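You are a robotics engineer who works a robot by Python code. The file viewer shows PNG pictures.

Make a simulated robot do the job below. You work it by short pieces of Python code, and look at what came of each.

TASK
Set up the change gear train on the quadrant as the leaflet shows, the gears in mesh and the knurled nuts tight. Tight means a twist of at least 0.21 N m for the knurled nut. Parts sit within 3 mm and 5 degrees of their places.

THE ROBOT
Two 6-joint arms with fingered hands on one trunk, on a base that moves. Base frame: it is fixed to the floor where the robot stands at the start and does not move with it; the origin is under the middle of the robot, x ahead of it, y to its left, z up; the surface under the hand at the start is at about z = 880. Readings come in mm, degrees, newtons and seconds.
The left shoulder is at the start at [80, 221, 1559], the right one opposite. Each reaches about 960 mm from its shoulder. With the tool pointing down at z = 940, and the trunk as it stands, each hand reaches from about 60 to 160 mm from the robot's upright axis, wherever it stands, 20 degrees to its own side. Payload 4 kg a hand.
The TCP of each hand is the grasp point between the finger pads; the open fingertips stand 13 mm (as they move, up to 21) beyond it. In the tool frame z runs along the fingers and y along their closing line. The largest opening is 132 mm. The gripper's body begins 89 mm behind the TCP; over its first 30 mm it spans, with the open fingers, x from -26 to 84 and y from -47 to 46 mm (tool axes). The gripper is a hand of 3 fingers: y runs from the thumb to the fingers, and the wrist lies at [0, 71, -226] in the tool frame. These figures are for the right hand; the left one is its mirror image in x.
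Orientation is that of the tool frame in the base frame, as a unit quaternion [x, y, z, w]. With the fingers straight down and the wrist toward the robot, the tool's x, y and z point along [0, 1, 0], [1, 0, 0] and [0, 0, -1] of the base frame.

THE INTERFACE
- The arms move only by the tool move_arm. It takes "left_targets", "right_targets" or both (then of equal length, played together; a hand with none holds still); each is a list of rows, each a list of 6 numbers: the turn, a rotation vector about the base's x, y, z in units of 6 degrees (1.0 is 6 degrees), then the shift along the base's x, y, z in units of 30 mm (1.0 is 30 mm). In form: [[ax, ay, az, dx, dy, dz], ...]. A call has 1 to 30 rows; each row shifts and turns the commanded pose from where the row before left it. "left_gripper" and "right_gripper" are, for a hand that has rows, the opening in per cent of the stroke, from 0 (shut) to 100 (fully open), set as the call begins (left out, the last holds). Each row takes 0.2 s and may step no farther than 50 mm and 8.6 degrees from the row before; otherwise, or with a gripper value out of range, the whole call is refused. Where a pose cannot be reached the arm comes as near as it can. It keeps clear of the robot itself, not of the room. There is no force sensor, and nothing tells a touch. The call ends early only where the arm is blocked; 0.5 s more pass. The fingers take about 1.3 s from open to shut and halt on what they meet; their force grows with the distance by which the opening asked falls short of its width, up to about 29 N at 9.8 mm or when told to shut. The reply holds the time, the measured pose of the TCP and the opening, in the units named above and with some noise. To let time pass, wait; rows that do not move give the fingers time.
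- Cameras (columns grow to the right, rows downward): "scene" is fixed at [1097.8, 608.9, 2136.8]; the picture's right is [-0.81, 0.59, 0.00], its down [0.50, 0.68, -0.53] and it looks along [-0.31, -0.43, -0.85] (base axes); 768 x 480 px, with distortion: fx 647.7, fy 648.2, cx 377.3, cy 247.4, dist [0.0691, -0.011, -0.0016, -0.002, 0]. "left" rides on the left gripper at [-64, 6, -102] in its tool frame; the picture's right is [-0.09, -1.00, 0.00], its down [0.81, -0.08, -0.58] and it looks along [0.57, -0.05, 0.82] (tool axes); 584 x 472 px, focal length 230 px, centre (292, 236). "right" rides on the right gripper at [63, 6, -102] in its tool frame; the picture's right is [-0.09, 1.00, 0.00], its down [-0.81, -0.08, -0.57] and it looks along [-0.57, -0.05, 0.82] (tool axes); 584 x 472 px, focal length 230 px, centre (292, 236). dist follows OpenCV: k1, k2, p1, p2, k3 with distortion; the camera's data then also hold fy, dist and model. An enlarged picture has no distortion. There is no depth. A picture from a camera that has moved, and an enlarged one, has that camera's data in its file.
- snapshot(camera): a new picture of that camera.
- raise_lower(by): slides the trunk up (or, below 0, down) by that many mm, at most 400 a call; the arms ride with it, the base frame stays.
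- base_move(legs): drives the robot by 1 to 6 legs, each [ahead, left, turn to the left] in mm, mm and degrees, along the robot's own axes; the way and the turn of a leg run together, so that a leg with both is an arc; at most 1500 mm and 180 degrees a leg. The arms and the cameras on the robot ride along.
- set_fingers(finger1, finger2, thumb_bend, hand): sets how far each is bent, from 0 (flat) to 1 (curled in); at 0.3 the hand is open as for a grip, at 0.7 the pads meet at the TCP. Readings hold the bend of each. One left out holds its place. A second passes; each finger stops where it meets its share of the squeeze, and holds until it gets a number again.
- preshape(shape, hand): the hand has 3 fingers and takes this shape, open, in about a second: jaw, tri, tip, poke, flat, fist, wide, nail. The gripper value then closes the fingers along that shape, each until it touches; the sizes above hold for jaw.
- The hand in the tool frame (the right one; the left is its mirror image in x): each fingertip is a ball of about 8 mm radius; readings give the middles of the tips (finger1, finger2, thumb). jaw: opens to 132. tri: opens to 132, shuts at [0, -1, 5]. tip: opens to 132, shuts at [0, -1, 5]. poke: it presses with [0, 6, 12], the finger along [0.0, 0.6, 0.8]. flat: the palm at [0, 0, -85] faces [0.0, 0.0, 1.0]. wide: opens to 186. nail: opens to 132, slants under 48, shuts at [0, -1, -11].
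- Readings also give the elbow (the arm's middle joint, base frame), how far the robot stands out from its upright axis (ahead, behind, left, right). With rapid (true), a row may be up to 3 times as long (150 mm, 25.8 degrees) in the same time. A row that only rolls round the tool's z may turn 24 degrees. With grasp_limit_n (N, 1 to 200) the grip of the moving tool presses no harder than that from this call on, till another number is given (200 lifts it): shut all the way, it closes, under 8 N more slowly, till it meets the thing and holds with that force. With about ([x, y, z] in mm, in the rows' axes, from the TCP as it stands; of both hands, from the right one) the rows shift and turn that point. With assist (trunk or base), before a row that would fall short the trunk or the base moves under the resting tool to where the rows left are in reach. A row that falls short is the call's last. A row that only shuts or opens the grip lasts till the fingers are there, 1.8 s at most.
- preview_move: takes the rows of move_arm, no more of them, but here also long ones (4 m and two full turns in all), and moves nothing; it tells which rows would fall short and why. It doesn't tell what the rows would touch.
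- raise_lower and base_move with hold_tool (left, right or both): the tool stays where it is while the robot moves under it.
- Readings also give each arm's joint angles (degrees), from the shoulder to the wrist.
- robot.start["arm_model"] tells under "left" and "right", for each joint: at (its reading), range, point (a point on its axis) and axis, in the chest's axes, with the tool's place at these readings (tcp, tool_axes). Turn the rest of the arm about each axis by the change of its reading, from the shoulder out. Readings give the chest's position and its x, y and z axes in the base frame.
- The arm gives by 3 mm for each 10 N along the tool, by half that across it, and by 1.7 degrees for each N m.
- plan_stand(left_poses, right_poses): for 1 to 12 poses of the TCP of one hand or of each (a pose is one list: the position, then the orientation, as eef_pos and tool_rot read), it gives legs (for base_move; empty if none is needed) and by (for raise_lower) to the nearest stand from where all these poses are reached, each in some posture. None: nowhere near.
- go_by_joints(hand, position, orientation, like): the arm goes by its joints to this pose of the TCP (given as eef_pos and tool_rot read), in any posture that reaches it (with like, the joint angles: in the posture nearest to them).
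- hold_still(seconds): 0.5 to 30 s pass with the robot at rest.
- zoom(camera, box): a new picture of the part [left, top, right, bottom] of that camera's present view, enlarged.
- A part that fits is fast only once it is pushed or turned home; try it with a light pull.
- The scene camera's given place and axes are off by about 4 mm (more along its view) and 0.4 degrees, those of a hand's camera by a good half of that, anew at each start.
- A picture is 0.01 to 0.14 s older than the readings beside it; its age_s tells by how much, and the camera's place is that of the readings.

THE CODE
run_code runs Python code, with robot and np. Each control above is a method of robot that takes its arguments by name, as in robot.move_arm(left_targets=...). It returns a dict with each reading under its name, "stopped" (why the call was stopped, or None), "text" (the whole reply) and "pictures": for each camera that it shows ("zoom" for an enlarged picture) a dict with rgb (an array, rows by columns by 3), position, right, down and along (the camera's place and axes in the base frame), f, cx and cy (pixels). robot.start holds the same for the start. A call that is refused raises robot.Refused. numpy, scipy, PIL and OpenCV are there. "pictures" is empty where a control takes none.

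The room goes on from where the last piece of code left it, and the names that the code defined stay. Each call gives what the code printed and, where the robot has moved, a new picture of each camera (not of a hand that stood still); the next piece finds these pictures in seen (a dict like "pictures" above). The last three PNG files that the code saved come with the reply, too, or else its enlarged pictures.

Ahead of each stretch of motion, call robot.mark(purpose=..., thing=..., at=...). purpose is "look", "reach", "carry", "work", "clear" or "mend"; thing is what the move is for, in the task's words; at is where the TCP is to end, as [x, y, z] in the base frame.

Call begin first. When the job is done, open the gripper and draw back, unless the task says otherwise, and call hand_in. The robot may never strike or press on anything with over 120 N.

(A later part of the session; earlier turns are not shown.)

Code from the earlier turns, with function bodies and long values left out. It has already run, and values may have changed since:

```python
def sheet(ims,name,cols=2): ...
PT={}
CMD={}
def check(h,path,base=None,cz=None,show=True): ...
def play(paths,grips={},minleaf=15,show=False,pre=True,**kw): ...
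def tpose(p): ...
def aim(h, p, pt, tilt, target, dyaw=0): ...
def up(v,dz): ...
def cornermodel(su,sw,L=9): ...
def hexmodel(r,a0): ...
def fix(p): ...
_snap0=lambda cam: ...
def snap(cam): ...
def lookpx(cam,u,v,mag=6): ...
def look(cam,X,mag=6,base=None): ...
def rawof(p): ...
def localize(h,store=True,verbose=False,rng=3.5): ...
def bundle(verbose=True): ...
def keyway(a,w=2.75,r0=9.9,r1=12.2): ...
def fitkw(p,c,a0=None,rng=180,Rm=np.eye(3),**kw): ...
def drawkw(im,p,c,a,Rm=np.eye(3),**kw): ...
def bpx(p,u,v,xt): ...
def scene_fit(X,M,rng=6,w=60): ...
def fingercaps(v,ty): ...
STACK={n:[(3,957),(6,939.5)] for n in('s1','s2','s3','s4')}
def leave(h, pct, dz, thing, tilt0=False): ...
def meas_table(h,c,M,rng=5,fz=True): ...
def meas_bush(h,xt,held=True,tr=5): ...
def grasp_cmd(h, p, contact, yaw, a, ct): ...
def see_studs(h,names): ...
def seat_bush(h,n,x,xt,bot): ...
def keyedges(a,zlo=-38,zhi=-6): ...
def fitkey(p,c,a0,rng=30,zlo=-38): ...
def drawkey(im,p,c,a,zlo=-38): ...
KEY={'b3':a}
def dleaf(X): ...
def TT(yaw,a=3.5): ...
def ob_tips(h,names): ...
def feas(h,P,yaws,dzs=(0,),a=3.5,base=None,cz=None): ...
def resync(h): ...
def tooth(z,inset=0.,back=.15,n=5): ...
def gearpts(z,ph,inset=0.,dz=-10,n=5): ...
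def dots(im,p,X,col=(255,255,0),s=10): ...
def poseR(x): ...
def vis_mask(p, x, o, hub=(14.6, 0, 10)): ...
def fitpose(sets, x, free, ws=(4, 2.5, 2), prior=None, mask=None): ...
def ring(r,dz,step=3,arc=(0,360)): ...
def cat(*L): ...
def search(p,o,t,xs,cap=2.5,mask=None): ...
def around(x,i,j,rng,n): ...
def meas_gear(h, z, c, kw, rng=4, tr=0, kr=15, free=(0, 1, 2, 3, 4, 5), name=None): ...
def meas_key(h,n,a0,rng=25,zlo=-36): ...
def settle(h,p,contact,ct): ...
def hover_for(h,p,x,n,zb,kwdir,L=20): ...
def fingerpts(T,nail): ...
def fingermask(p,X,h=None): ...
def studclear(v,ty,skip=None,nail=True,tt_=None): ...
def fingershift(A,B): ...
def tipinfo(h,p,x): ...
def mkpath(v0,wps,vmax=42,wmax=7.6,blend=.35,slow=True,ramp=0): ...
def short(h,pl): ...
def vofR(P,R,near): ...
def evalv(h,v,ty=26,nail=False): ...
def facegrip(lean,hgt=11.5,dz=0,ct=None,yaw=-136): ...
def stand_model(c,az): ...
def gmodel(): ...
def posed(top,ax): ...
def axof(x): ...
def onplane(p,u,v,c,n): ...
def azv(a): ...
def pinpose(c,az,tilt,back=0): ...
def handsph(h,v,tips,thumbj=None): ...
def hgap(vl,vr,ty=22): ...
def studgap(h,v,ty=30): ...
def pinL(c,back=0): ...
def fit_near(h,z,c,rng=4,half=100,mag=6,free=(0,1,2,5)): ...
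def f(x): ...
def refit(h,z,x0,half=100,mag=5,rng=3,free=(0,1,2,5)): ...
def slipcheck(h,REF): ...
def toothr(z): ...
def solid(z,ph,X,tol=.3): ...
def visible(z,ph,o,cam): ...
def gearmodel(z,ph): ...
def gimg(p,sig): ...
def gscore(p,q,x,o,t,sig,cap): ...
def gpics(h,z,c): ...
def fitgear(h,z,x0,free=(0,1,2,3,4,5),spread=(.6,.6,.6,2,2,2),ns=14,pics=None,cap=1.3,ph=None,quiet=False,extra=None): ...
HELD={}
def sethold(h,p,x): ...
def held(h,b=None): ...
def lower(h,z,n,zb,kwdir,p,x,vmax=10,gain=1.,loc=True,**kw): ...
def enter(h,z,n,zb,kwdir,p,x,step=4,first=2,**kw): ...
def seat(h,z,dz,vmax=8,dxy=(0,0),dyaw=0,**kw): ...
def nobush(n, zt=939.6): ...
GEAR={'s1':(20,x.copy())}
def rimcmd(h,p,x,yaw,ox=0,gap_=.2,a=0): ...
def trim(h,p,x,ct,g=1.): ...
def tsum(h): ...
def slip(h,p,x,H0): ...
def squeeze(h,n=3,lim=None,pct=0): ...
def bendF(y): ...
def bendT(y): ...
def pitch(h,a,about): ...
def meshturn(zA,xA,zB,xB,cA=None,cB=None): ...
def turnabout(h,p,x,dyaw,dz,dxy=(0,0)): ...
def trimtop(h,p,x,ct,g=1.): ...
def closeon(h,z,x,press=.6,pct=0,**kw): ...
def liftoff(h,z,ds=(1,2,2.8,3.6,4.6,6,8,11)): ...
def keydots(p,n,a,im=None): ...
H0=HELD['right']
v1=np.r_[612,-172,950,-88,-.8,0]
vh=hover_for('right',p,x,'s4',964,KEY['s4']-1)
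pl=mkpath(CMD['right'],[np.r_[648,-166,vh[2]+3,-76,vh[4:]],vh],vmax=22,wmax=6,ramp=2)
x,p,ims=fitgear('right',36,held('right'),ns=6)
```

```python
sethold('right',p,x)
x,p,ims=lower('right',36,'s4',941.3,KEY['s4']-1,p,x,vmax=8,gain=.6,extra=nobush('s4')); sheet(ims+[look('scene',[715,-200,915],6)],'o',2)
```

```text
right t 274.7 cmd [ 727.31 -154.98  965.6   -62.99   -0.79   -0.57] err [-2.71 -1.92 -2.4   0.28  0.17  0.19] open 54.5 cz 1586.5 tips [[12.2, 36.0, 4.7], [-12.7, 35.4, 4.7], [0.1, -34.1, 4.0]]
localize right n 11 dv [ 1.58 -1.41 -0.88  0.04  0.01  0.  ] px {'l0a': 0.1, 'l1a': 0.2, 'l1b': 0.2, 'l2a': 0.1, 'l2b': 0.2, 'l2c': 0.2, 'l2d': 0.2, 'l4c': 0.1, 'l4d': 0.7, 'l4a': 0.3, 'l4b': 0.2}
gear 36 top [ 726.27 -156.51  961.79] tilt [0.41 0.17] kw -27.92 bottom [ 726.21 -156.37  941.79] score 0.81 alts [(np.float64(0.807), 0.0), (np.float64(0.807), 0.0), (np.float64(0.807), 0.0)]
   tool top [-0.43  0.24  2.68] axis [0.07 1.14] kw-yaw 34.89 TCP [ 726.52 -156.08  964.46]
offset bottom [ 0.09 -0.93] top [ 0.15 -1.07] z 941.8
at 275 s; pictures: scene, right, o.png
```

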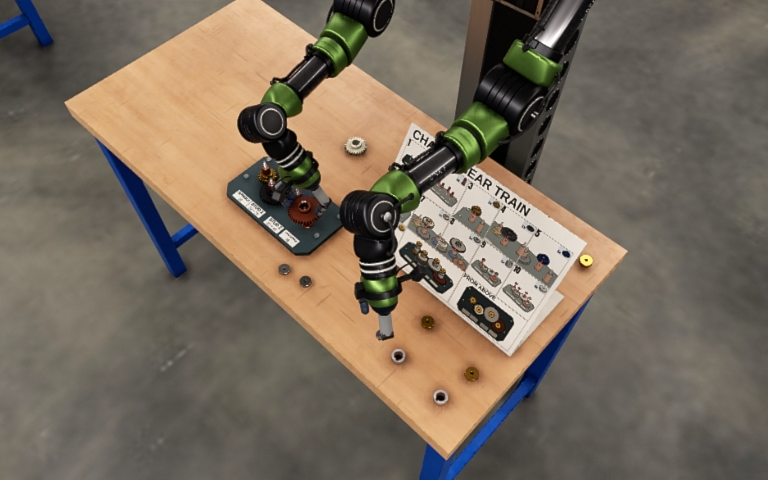

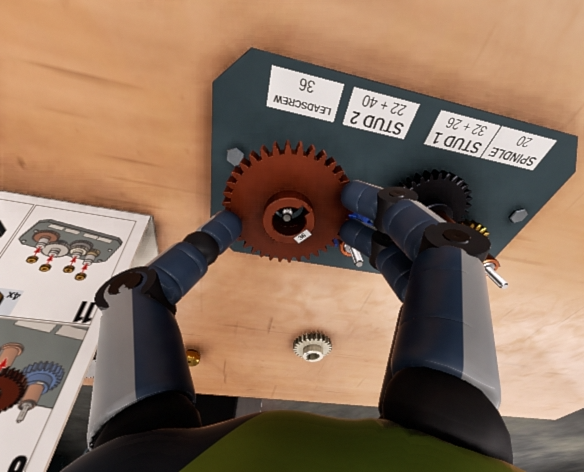

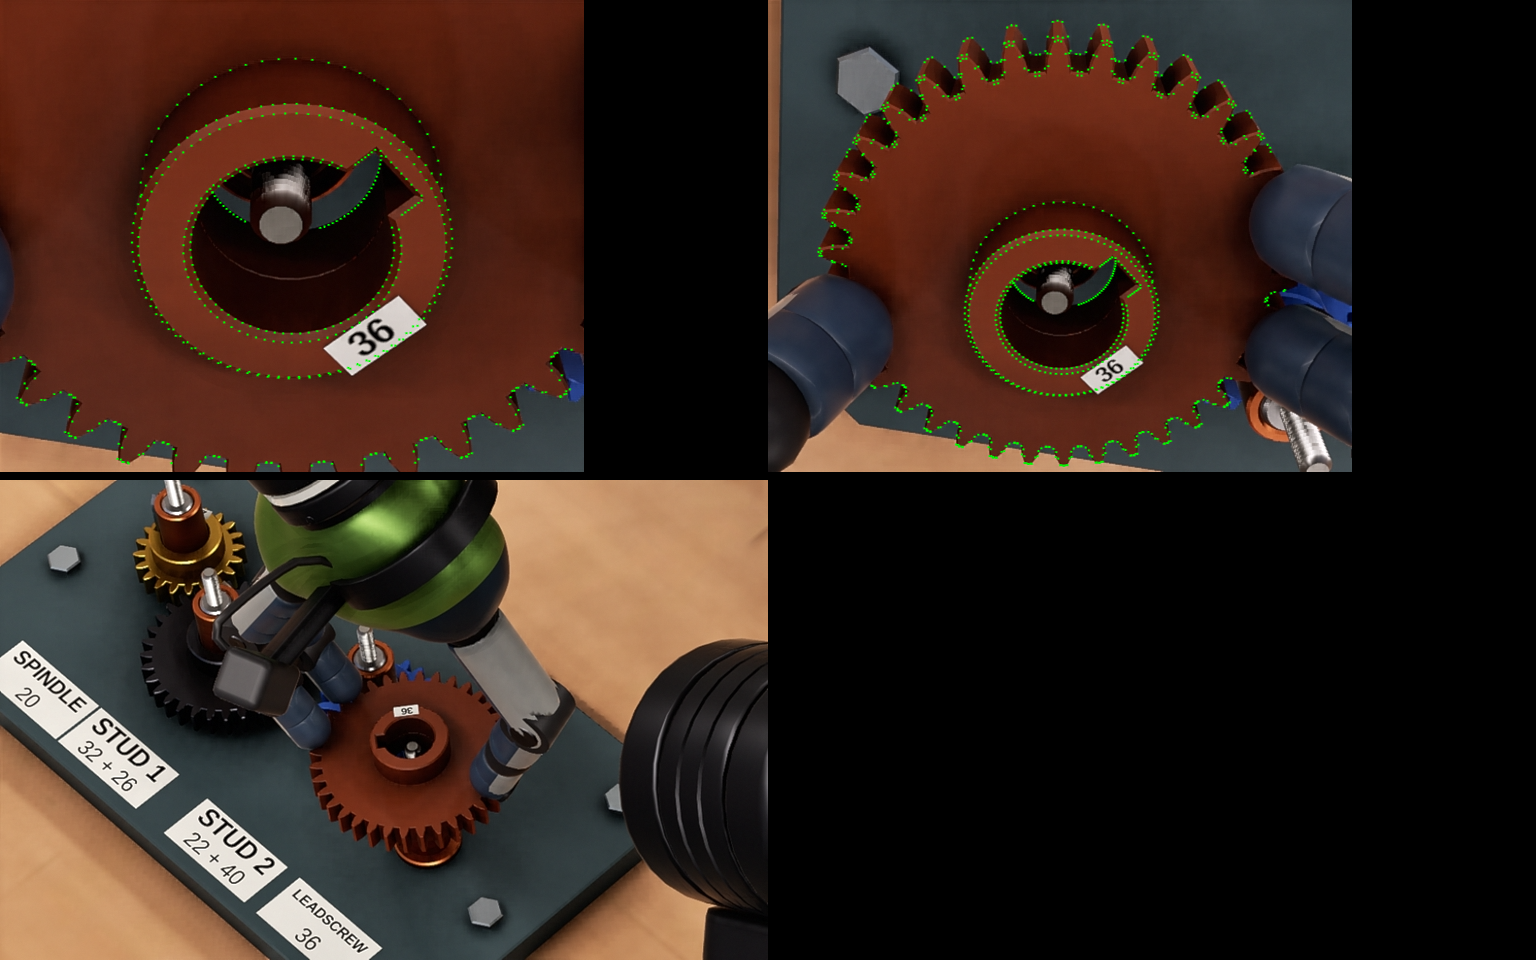

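```python
import inspect
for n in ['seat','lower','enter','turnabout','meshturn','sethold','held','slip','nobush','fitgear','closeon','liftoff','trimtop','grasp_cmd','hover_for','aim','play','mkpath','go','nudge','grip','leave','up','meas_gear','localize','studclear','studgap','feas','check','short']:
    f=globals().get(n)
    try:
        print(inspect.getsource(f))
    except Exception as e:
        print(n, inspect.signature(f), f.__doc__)
print(CMD, x)
```

```text
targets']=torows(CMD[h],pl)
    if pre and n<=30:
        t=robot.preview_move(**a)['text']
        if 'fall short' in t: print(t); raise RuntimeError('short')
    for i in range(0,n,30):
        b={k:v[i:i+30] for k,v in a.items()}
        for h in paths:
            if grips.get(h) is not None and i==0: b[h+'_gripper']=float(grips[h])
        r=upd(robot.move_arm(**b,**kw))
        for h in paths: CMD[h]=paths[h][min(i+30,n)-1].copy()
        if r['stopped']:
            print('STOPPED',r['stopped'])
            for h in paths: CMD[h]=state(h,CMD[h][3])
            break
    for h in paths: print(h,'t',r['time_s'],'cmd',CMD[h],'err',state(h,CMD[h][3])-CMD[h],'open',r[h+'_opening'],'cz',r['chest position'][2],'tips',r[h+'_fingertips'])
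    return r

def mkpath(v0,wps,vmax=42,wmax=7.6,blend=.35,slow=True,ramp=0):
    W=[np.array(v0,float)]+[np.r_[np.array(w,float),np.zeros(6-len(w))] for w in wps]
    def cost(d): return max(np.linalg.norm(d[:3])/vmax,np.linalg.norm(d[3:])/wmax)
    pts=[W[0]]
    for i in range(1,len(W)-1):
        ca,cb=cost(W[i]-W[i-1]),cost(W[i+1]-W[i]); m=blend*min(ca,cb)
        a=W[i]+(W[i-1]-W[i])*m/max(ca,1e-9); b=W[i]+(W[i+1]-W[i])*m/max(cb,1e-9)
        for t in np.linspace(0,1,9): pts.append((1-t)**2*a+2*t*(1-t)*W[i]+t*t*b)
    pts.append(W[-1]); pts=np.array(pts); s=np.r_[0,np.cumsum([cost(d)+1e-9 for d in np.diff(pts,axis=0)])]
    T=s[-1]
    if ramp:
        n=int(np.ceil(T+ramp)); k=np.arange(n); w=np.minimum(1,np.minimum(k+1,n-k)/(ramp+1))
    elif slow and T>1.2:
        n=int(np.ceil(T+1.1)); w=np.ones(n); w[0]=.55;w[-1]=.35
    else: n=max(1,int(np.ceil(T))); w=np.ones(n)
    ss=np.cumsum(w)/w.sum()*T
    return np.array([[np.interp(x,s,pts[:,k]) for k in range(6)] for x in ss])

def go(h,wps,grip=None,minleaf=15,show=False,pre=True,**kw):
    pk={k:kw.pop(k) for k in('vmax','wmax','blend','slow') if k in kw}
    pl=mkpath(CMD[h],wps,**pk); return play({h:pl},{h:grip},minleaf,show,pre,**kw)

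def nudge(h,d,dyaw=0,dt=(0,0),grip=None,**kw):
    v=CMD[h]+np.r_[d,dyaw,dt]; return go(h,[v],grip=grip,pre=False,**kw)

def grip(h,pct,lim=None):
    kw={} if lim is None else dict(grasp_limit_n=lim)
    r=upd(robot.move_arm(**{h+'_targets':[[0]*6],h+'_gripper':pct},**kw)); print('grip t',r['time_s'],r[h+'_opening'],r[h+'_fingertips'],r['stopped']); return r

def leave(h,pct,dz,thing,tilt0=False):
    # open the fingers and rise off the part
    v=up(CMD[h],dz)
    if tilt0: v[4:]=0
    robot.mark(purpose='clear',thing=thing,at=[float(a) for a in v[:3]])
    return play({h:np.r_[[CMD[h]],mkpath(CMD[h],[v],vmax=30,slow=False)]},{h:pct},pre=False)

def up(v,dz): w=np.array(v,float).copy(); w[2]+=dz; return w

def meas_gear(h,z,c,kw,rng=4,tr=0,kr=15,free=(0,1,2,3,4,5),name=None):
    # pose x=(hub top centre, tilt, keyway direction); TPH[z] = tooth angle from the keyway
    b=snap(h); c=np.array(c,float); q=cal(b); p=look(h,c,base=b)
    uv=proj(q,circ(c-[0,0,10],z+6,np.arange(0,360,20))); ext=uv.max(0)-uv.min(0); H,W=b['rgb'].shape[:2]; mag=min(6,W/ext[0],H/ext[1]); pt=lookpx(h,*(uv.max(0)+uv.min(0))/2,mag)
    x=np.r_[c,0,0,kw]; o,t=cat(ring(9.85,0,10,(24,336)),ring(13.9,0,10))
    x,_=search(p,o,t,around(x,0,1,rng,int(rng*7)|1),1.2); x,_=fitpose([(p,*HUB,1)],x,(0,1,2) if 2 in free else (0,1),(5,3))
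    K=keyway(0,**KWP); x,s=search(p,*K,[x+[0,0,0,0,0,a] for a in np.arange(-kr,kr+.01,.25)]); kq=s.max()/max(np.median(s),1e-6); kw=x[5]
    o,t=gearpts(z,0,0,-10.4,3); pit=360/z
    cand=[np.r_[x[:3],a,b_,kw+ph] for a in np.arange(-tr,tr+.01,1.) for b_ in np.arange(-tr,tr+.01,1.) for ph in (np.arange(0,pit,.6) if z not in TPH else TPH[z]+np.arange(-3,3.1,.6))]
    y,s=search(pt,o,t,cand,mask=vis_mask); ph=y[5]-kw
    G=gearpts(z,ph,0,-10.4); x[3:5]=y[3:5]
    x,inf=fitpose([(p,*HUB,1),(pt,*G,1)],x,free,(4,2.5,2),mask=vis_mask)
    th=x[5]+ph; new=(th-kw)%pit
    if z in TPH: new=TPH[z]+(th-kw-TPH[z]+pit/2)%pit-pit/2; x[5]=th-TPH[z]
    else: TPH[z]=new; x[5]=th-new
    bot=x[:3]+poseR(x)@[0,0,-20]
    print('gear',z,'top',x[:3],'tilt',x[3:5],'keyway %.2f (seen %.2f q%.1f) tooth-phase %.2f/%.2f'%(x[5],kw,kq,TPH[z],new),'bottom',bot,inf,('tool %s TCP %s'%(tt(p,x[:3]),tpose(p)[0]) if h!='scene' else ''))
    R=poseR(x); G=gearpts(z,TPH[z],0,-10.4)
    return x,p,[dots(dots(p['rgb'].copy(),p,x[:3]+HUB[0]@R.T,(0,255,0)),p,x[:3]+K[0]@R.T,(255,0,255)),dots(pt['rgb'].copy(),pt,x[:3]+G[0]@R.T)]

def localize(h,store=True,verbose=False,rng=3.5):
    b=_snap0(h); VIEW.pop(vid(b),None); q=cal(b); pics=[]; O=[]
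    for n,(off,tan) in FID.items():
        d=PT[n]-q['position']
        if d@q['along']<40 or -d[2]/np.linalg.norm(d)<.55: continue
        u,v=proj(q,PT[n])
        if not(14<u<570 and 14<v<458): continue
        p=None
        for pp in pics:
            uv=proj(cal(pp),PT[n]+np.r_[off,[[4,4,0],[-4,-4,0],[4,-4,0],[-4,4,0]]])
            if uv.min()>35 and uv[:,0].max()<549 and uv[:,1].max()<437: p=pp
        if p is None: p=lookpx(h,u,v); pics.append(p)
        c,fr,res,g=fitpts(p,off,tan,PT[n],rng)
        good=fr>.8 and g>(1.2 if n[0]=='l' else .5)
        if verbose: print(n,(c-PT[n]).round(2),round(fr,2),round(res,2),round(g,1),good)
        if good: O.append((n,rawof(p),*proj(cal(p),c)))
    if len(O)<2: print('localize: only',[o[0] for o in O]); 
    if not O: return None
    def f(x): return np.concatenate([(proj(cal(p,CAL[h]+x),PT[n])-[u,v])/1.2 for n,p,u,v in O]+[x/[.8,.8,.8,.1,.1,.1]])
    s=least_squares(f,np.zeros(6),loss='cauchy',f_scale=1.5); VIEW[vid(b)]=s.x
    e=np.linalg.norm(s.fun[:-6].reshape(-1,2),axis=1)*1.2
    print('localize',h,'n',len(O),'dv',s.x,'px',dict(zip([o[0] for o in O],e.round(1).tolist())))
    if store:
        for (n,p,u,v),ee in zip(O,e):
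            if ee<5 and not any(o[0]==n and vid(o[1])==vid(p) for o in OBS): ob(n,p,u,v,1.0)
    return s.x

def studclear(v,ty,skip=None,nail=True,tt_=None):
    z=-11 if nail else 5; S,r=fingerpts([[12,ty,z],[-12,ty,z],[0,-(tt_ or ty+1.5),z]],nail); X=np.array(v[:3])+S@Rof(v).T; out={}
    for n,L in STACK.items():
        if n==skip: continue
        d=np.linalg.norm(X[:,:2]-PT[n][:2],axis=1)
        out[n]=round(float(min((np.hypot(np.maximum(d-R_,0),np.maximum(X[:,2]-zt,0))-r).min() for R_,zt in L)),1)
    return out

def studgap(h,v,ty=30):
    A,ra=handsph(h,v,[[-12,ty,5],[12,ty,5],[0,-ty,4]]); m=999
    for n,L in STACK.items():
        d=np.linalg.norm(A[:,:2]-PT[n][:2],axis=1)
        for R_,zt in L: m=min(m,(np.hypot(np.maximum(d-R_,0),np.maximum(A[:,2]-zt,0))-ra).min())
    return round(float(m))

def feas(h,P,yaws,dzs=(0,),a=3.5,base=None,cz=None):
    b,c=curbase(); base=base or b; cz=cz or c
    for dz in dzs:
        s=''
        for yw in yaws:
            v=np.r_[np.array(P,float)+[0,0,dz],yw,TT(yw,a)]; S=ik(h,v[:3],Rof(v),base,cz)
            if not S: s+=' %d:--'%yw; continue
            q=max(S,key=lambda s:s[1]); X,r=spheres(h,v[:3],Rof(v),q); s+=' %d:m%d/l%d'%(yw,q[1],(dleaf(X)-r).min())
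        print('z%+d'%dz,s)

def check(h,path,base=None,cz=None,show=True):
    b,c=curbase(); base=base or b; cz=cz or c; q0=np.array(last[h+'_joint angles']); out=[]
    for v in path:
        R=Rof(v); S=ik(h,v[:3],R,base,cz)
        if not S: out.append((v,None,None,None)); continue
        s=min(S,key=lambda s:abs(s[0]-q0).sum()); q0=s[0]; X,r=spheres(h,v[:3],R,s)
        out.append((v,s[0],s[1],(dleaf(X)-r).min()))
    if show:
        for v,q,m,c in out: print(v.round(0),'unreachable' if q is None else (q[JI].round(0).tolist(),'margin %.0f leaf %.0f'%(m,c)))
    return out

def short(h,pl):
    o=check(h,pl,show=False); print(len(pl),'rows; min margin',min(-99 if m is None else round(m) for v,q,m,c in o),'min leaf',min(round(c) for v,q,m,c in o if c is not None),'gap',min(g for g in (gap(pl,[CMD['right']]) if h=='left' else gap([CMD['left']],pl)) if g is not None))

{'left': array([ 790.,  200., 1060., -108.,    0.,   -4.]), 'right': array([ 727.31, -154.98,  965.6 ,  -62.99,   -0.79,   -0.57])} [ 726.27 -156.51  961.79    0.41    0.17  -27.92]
at 275 s; pictures: none, as the robot has not moved
```

```python
localize('right')
x,p,ims=fitgear('right',36,x,ns=8,extra=nobush('s4'))
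sethold('right',p,x)
bot=x[:3]+poseR(x)@[0,0,-20]; print(bot-PT['s4'])
print(KEY, GEAR, STACK)
sheet(ims)
```

```text
localize right n 11 dv [ 1.58 -1.41 -0.88  0.04  0.01  0.  ] px {'l0a': 0.1, 'l1a': 0.2, 'l1b': 0.2, 'l2a': 0.1, 'l2b': 0.2, 'l2c': 0.2, 'l2d': 0.2, 'l4c': 0.1, 'l4d': 0.7, 'l4a': 0.2, 'l4b': 0.2}
gear 36 top [ 726.27 -156.5   961.78] tilt [0.38 0.17] kw -27.92 bottom [ 726.21 -156.37  941.78] score 0.80 alts [(np.float64(0.805), 0.0), (np.float64(0.805), 0.0), (np.float64(0.805), 0.0)]
   tool top [-0.42  0.24  2.68] axis [0.07 1.12] kw-yaw 34.89 TCP [ 726.52 -156.07  964.46]
[  0.09  -0.93 -15.4 ]
{'b3': np.float64(-41.5), 's1': np.float64(-61.0), 's2': np.float64(-136.66788273615185), 's3': np.float64(-29.14402520680755), 's4': np.float64(-27.0)} {'s1': (20, array([ 729.83, -319.88,  918.37,    0.  ,    0.  ,  -60.9 ])), 's2': (32, array([ 743.33, -268.91,  918.19,    0.17,   -0.1 , -136.67])), 's3': (22, array([ 710.69, -211.09,  918.73,   -0.07,   -0.12,  -29.14]))} {'s1': [(3, 957), (6, 939.5), (11.7, 939)], 's2': [(3, 957), (6, 939.5), (11.7, 939)], 's3': [(3, 957), (6, 939.5), (11.7, 939)], 's4': [(3, 957), (6, 939.5), (11.7, 939)]}
Traceback (most recent call last):
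  File "code199", line 6, in <module>
    sheet(ims)
    ~~~~~^^^^^
TypeError: sheet() missing 1 required positional argument: 'name'
at 275 s; pictures: 1418_zoom.png, 1420_zoom.png, 1421_zoom.png
```

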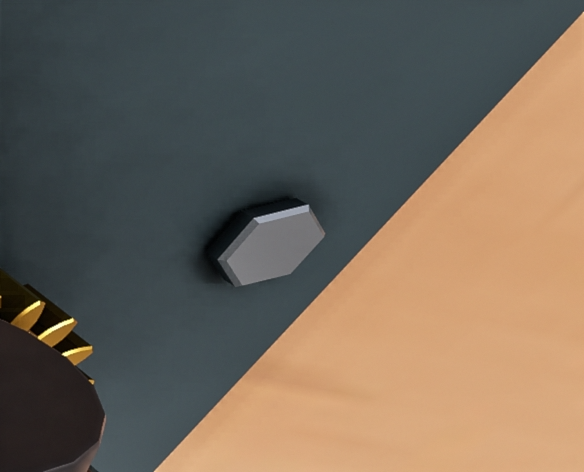

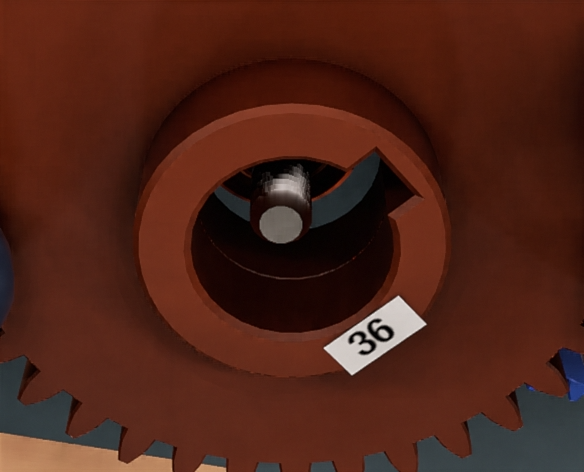

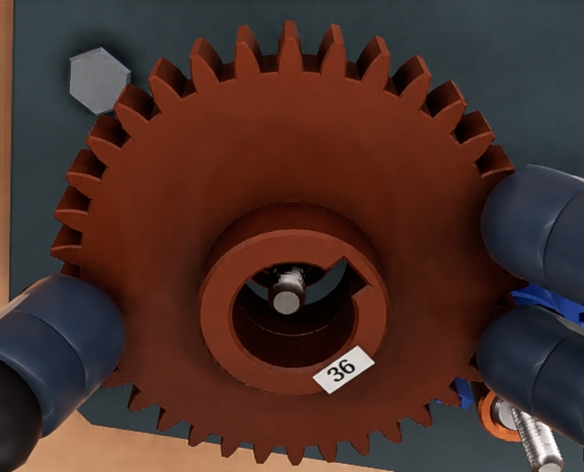

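```python
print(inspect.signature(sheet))
v=hover_for('right',p,x,'s4',931.5,-27.9)
robot.mark(purpose='carry',thing='36-tooth gear',at=[float(a) for a in up(v,-33)[:3]])
H0=HELD['right']
x,p,ims=enter('right',36,'s4',931.5,-27.9,p,x,step=3.5,first=1.5,extra=nobush('s4'))
slip('right',p,x,H0)
sheet(ims,'a.png')
```

```text
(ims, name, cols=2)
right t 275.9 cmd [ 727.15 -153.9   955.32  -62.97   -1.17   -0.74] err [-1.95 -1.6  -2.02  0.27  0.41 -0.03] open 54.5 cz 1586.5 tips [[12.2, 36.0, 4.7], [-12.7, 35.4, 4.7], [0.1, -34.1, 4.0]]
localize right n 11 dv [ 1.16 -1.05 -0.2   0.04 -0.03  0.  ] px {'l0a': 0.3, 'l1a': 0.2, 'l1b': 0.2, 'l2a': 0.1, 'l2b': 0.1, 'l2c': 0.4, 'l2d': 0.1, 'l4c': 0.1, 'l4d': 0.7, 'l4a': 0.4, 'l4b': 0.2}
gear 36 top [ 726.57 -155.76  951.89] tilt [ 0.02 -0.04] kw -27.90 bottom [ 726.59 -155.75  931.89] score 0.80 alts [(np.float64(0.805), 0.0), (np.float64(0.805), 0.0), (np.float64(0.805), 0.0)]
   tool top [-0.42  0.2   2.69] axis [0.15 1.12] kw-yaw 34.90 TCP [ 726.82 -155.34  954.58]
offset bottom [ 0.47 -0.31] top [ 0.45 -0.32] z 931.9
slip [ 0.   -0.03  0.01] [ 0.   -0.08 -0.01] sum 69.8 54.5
at 276 s; pictures: scene, right, a.png.png
```

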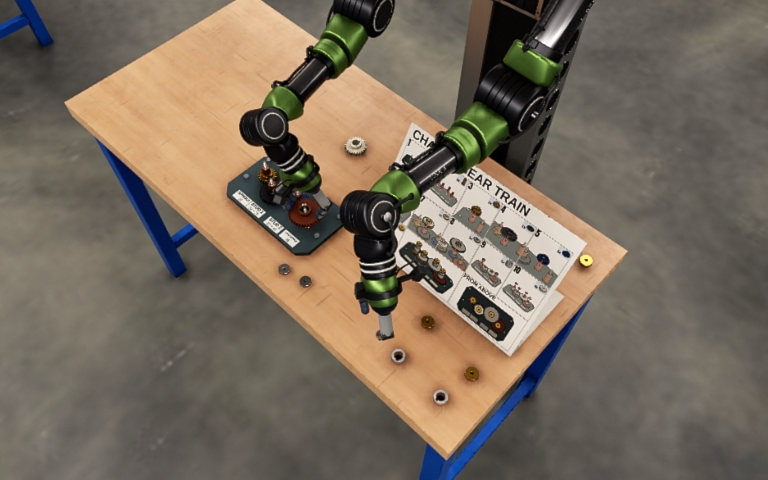

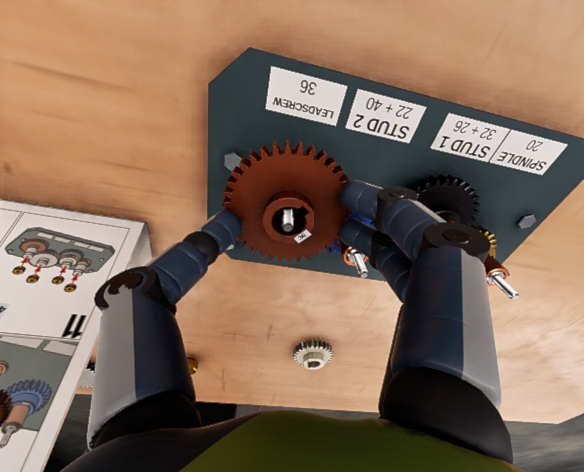

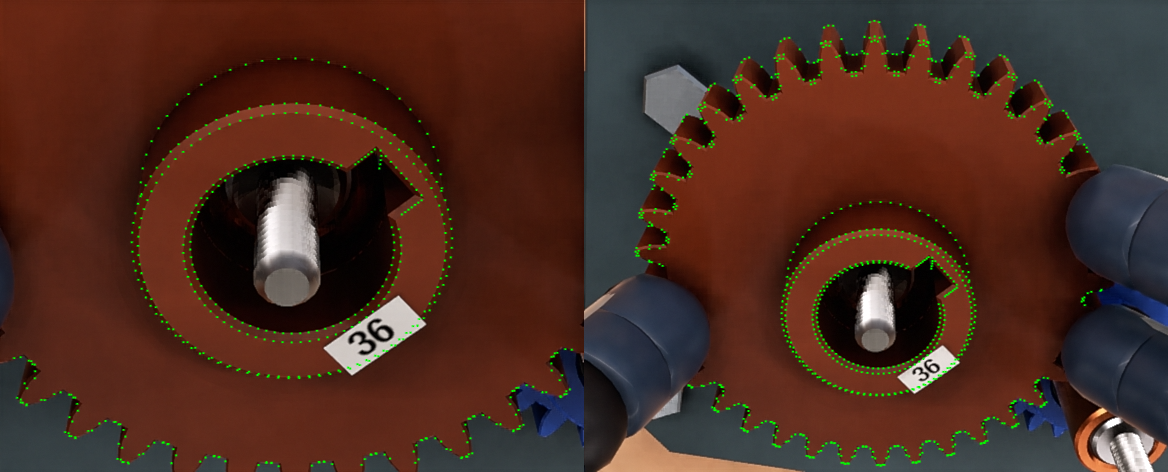

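```python
sethold('right',p,x)
e=meshturn(22,GEAR['s3'][1],36,x,PT['s3'][:2],PT['s4'][:2])
STACK['s1']=[(3,957),(6,939.5),(11.7,939),(14.5,918.6),(22,908.6)]
STACK['s2']=[(3,957),(6,939.5),(11.7,939),(14.5,918.6),(34,908.6)]
STACK['s3']=[(3,957),(6,939.5),(11.7,939),(14.5,918.6),(24,908.6)]
for k in range(-1,4):
    d=e+10*k
    for dz in (-20,-33.4):
        v=turnabout('right',p,x,d,dz); P,R=tpose(p); w=v.copy(); w[:3]+=P-CMD['right'][:3]
        print(round(d,1),dz,v.round(1),studclear(w,36,'s4',nail=False,tt_=34),studclear(w,40,'s4',nail=False,tt_=38)['s3'],studclear(w,36,'s4',nail=True,tt_=34)['s3'],[ (None if o[2] is None else round(o[2])) for o in check('right',[v],show=False)])
```

```text
centre distance 58.15 line 74.82 turn -4.13 (pitch 10.00)
-14.1 -20 [ 727.2 -154.   935.3  -77.1   -1.3   -0.4] {'s1': 86.6, 's2': 38.5, 's3': -2.8} -4.0 2.4 [33]
-14.1 -33.4 [ 727.2 -154.   921.9  -77.1   -1.3   -0.4] {'s1': 81.9, 's2': 28.4, 's3': -6.6} -6.0 -3.7 [35]
-4.1 -20 [ 727.2 -153.9  935.3  -67.1   -1.2   -0.7] {'s1': 87.5, 's2': 37.9, 's3': 4.1} 4.1 7.7 [28]
-4.1 -33.4 [ 727.2 -153.9  921.9  -67.1   -1.2   -0.7] {'s1': 82.8, 's2': 27.6, 's3': -0.1} -0.2 4.0 [30]
5.9 -20 [ 727.1 -153.9  935.3  -57.1   -1.1   -0.9] {'s1': 90.4, 's2': 38.8, 's3': 11.4} 11.4 12.8 [23]
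5.9 -33.4 [ 727.1 -153.9  921.9  -57.1   -1.1   -0.9] {'s1': 85.9, 's2': 29.0, 's3': 2.8} 2.8 11.4 [25]
15.9 -20 [ 727.  -153.8  935.3  -47.1   -0.9   -1. ] {'s1': 95.2, 's2': 41.0, 's3': 17.3} 17.8 18.7 [18]
15.9 -33.4 [ 727.  -153.8  921.9  -47.1   -0.9   -1. ] {'s1': 90.8, 's2': 32.5, 's3': 7.8} 8.5 17.7 [20]
25.9 -20 [ 726.9 -153.8  935.3  -37.1   -0.7   -1.2] {'s1': 101.5, 's2': 44.3, 's3': 21.4} 22.5 25.0 [14]
25.9 -33.4 [ 726.9 -153.8  921.9  -37.1   -0.7   -1.2] {'s1': 97.4, 's2': 37.8, 's3': 13.7} 15.1 23.2 [16]
at 276 s; pictures: none, as the robot has not moved
```

```python
v=turnabout('right',p,x,e+20,-20.5,dxy=(-.3,.2))
r=play({'right':mkpath(CMD['right'],[v],vmax=7,wmax=6)},pre=False)
localize('right'); H0=HELD['right']
x,p,ims=fitgear('right',36,held('right'),ns=8,extra=nobush('s4')); slip('right',p,x,H0)
print(x[:2]-PT['s4'][:2])
e=meshturn(22,GEAR['s3'][1],36,x,PT['s3'][:2],PT['s4'][:2])
m=(PT['s4']*22+PT['s3']*36)/58; m[2]=912
sheet(ims+[look('right',m,4)['rgb']],'a')
```

```text
right t 277.3 cmd [ 726.73 -153.65  934.82  -47.1    -0.92   -1.03] err [-1.03 -1.25 -2.42 -0.08  0.04 -0.18] open 54.5 cz 1586.5 tips [[12.2, 36.0, 4.7], [-12.7, 35.4, 4.7], [0.1, -34.1, 4.0]]
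localize right n 11 dv [ 1.33 -0.57 -0.11  0.06 -0.09  0.03] px {'l0a': 0.4, 'l1a': 0.2, 'l1b': 0.3, 'l2a': 0.0, 'l2b': 0.2, 'l2c': 0.4, 'l2d': 0.1, 'l4c': 0.1, 'l4d': 0.9, 'l4a': 0.3, 'l4b': 0.5}
gear 36 top [ 726.7  -155.25  931.2 ] tilt [-0.28 -0.22] kw -12.33 bottom [ 726.78 -155.35  911.2 ] score 0.79 alts [(np.float64(0.791), 0.0), (np.float64(0.791), 0.0), (np.float64(0.791), 0.0)]
   tool top [-0.39  0.23  2.71] axis [0.2 1.1] kw-yaw 34.91 TCP [ 726.78 -154.77  933.9 ]
slip [0.04 0.03 0.01] [-0.02 -0.05 -0.02] sum 69.8 54.5
[0.58 0.19]
centre distance 58.15 line 74.82 turn 0.30 (pitch 10.00)
at 277 s; pictures: scene, right, a.png
```

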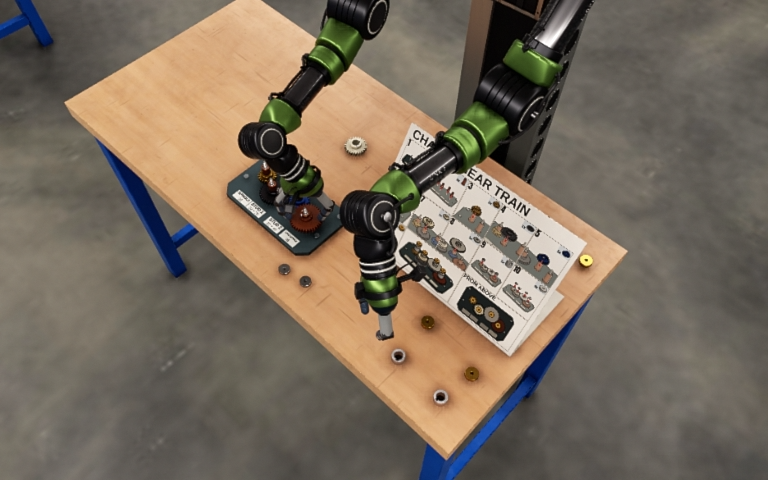

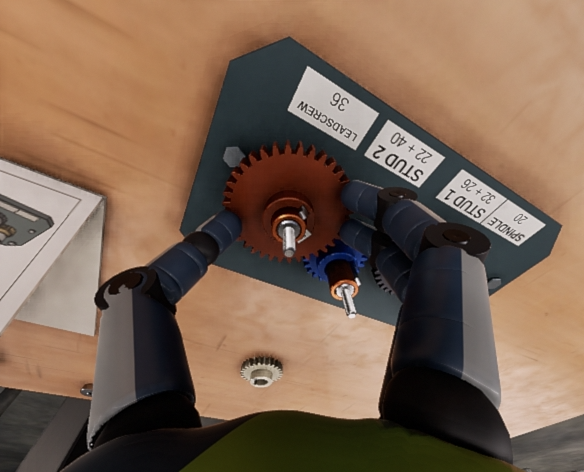

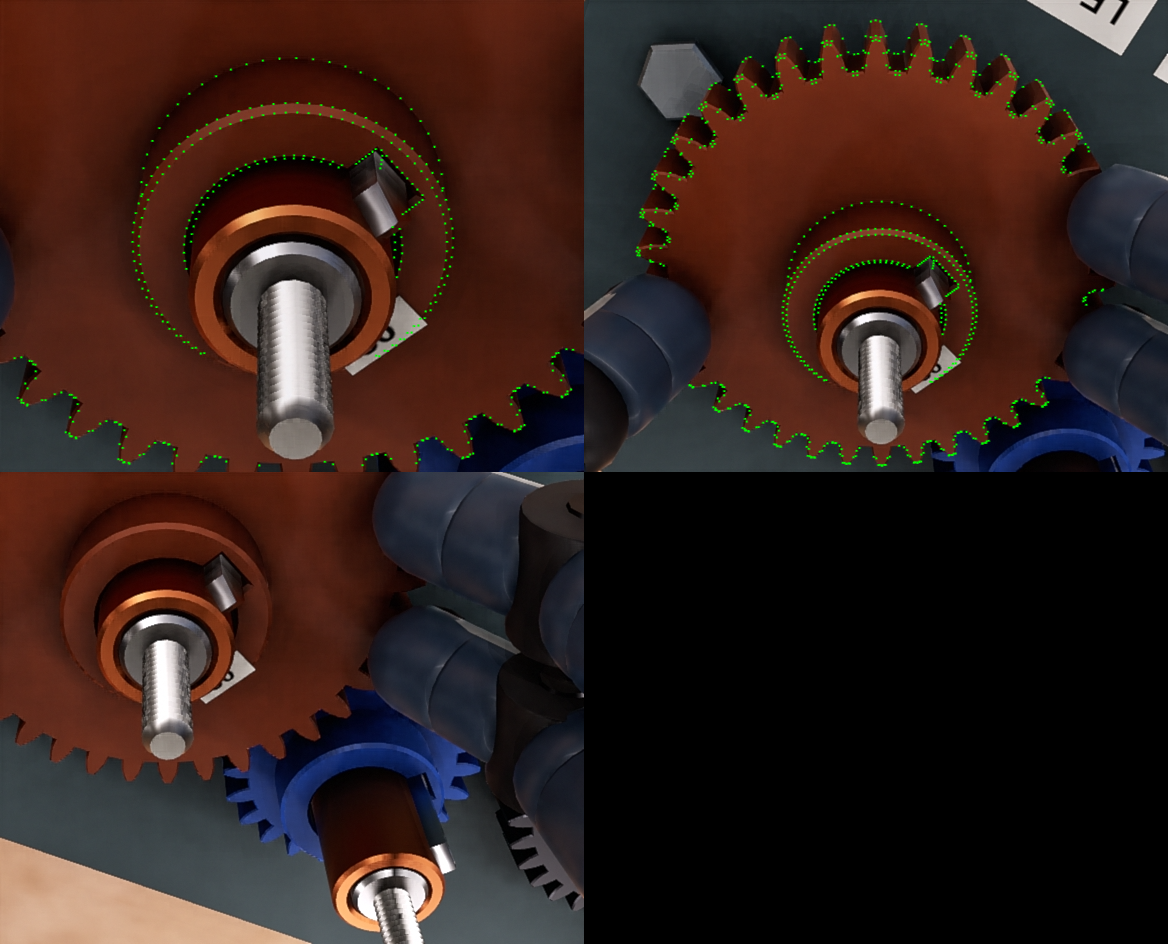

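```python
sethold('right',p,x); H0=HELD['right']
x,p,ims=seat('right',36,-13.4,vmax=3.5,dxy=(-.3,-.1),dyaw=.3,extra=nobush('s4')); slip('right',p,x,H0)
e=meshturn(22,GEAR['s3'][1],36,x,PT['s3'][:2],PT['s4'][:2])
m[2]=908.6
sheet(ims+[look('right',m,6)['rgb']],'a')
```

```text
right t 278.6 cmd [ 726.43 -153.75  921.42  -46.8    -0.92   -1.03] err [-1.63 -1.25 -0.22  0.13 -0.21 -0.16] open 54.5 cz 1586.5 tips [[12.2, 36.0, 4.7], [-12.7, 35.4, 4.7], [0.1, -34.1, 4.0]]
localize right n 10 dv [ 1.35 -0.45 -1.15  0.03 -0.02  0.04] px {'l1a': 0.2, 'l1b': 0.3, 'l2a': 0.1, 'l2b': 0.3, 'l2c': 0.2, 'l2d': 0.1, 'l4c': 0.0, 'l4d': 0.8, 'l4a': 0.3, 'l4b': 0.4}
gear 36 top [ 725.89 -154.67  918.52] tilt [-0.27 -0.23] kw -11.79 bottom [ 725.97 -154.77  898.52] score 0.80 alts [(np.float64(0.799), 0.0), (np.float64(0.799), 0.0), (np.float64(0.799), 0.0)]
   tool top [-0.38  0.3   2.71] axis [0.18 1.14] kw-yaw 34.92 TCP [ 725.9  -154.15  921.23]
slip [0.01 0.07 0.01] [ 0.04  0.01 -0.  ] sum 69.8 54.5
centre distance 58.15 line 74.82 turn -0.24 (pitch 10.00)
at 279 s; pictures: scene, right, a.png
```

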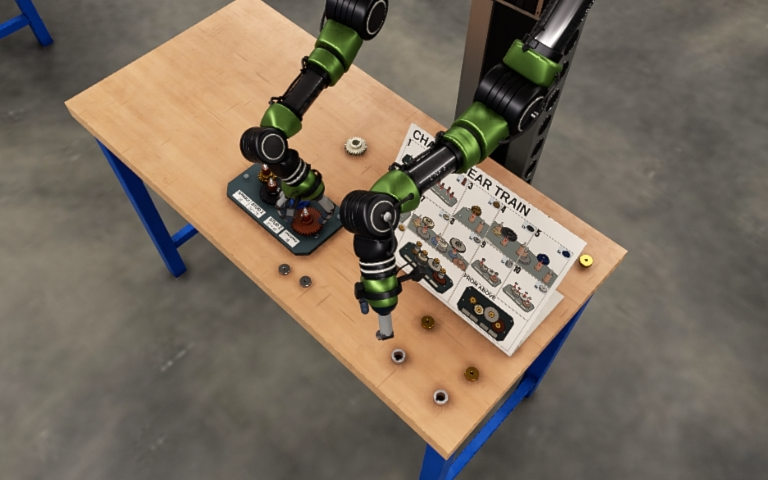

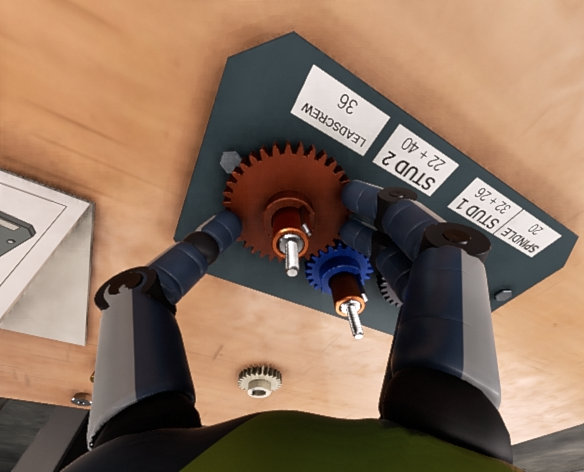

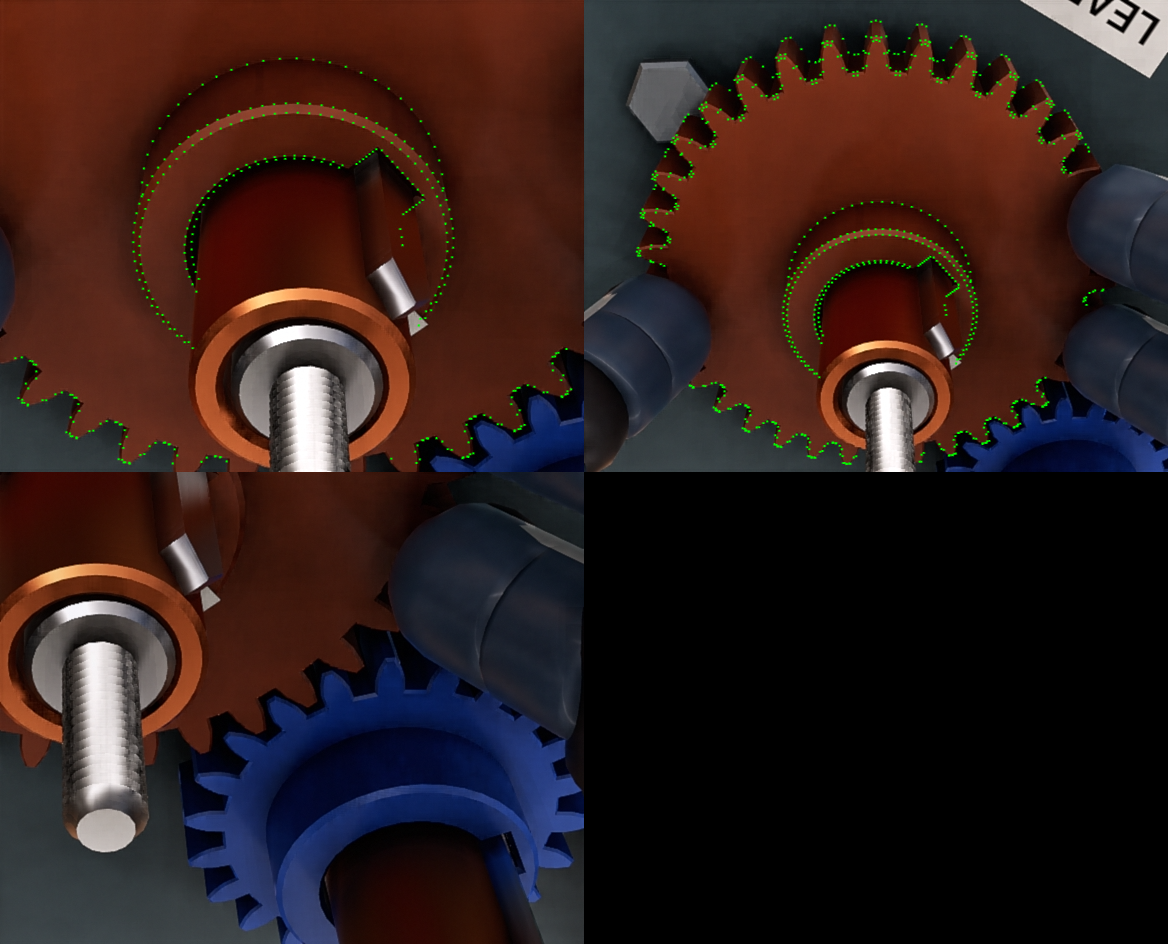

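```python
GEAR['s4']=(36,x.copy()); KEY['s4']=x[5]+1.0
STACK['s4']=[(3,957),(6,939.5),(11.7,939),(14.5,918.6),(38,908.6)]
h='right'; v1=up(CMD[h],66); v1[4:]=0
hv=np.array([497,-284,938,-132,0,0.])
pl2=mkpath(v1,[[640,-200,995,-75],[515,-275,975,-126],hv],vmax=42)
short(h,pl2)
robot.mark(purpose='clear',thing='36-tooth gear',at=[float(a) for a in v1[:3]])
r=play({h:np.r_[[CMD[h]]*2,mkpath(CMD[h],[v1],vmax=26,slow=False)]},{h:47},pre=False)
robot.mark(purpose='reach',thing='26-tooth gear',at=[497.,-284.,902.])
r=play({h:pl2},{h:34})
x,p,ims=meas_gear(h,26,[497,-284,900],153,rng=6,kr=20)
x,p,ims2=fitgear(h,26,x)
sheet(ims+ims2,'a')
```

```text
13 rows; min margin 10 min leaf 93 gap 222
right t 281.0 cmd [ 726.43 -153.75  987.42  -46.8     0.      0.  ] err [-1.83 -2.85 -4.32  0.23 -0.15  0.06] open 61.2 cz 1586.5 tips [[12.2, 39.0, 5.4], [-11.7, 40.0, 5.0], [0.3, -40.2, 3.7]]
right t 284.1 cmd [ 497. -284.  938. -132.    0.    0.] err [-2.9  -1.1   0.2   0.06  0.04  0.11] open 45.7 cz 1586.2 tips [[11.6, 30.1, 4.9], [-12.2, 30.1, 4.8], [0.3, -31.8, 3.7]]
gear 26 top [ 496.84 -281.79  899.89] tilt [-0.1   0.02] keyway 160.25 (seen 160.25 q4.2) tooth-phase 5.24/5.24 bottom [ 496.84 -281.83  879.89] 162/0.27 331/0.25 tool [ 0.42 -3.75 38.85] TCP [ 494.22 -284.33  938.75]
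gear 26 top [ 496.97 -281.95  900.36] tilt [-0.14  0.05] kw 160.27 bottom [ 496.95 -282.    880.36] score 0.76 alts [(np.float64(0.756), 0.0), (np.float64(0.756), 0.0), (np.float64(0.756), 0.0)]
   tool top [ 0.61 -3.71 38.38] axis [-0.3   0.02] kw-yaw 292.14 TCP [ 494.22 -284.33  938.75]
at 284 s; pictures: scene, right, a.png
```

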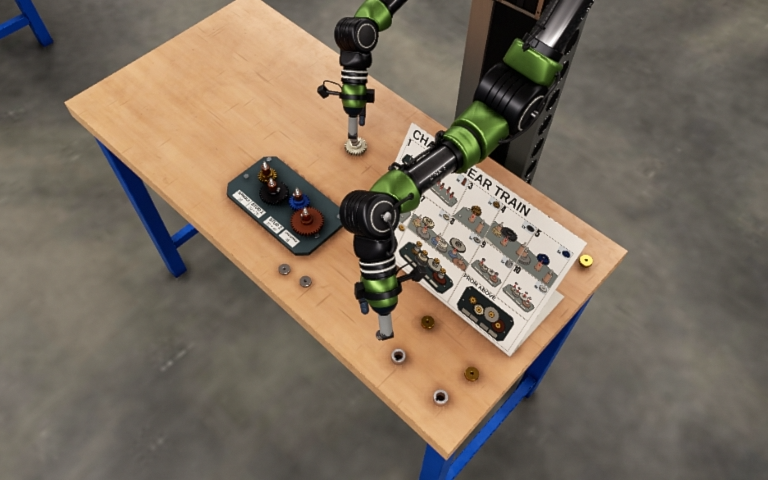

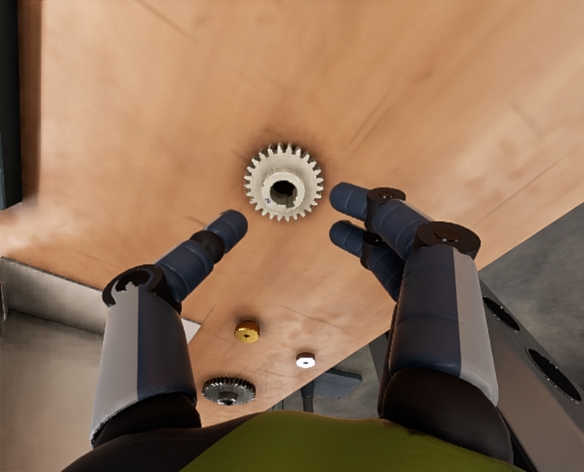

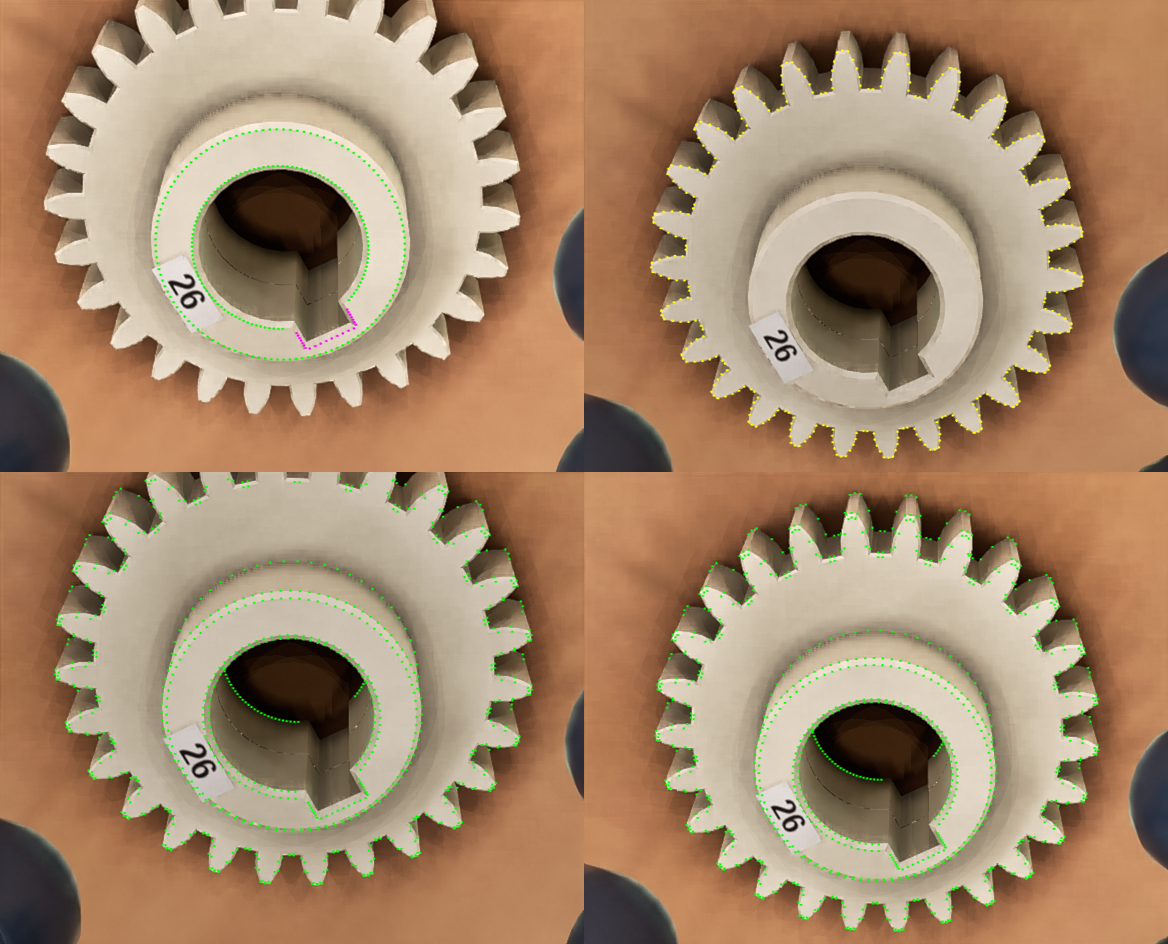

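```python
for yw in (-69,-55,-41):
    v=np.r_[PT['s2'][:2],941,yw,0,0]
    print(yw,studclear(v,26,'s2',nail=False,tt_=25),studclear(v,31,'s2',nail=False,tt_=31))
feas('right',[*PT['s2'][:2],941],[-69,-55,-48,-41],dzs=(0,45),a=1)
feas('right',[497,-282,902],[-132,-118,-104],dzs=(0,45),a=1)
```

```text
-69 {'s1': 1.6, 's3': 10.0, 's4': 47.8} {'s1': -0.2, 's3': 6.4, 's4': 44.3}
-55 {'s1': 7.9, 's3': 9.4, 's4': 50.9} {'s1': 7.6, 's3': 5.1, 's4': 47.9}
-41 {'s1': 14.7, 's3': 13.1, 's4': 56.1} {'s1': 15.5, 's3': 10.2, 's4': 52.9}
z+0  -69:m18/l190 -55:m12/l189 -48:m8/l189 -41:m6/l190
z+45  -69:m12/l203 -55:m5/l200 -48:m2/l200 -41:m0/l201
z+0  -132:m35/l145 -118:m36/l138 -104:m38/l132
z+45  -132:m30/l145 -118:m31/l138 -104:m32/l132
at 284 s; pictures: none, as the robot has not moved
```

```python
v=grasp_cmd(h,p,x[:3],-118.3,.5,[-.6,-.5,3.3])
r=play({h:mkpath(CMD[h],[v+[0,0,12,0,0,0],v],vmax=14,wmax=7)},pre=False)
x,p,ims=fitgear(h,26,x,ns=8); tipinfo(h,p,x); sheet(ims,'a')
```

```text
right t 285.4 cmd [ 500.05 -282.31  902.91 -118.3    -0.44    0.24] err [-1.25  0.71 -0.41 -0.05  0.05  0.1 ] open 45.7 cz 1586.2 tips [[11.6, 30.1, 4.9], [-12.2, 30.1, 4.8], [0.3, -31.8, 3.7]]
gear 26 top [ 497.79 -283.51  900.27] tilt [-0.06 -0.06] kw 160.21 bottom [ 497.81 -283.53  880.27] score 0.78 alts [(np.float64(0.781), 0.0), (np.float64(0.781), 0.0), (np.float64(0.781), 0.0)]
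   tool top [-0.22  1.3   2.9 ] axis [-0.27  0.54] kw-yaw 278.60 TCP [ 498.62 -282.45  903.16]
tips below top [1.8 1.6 1.1] radius [31.1 31.2 33.1]
at 285 s; pictures: scene, right, a.png
```

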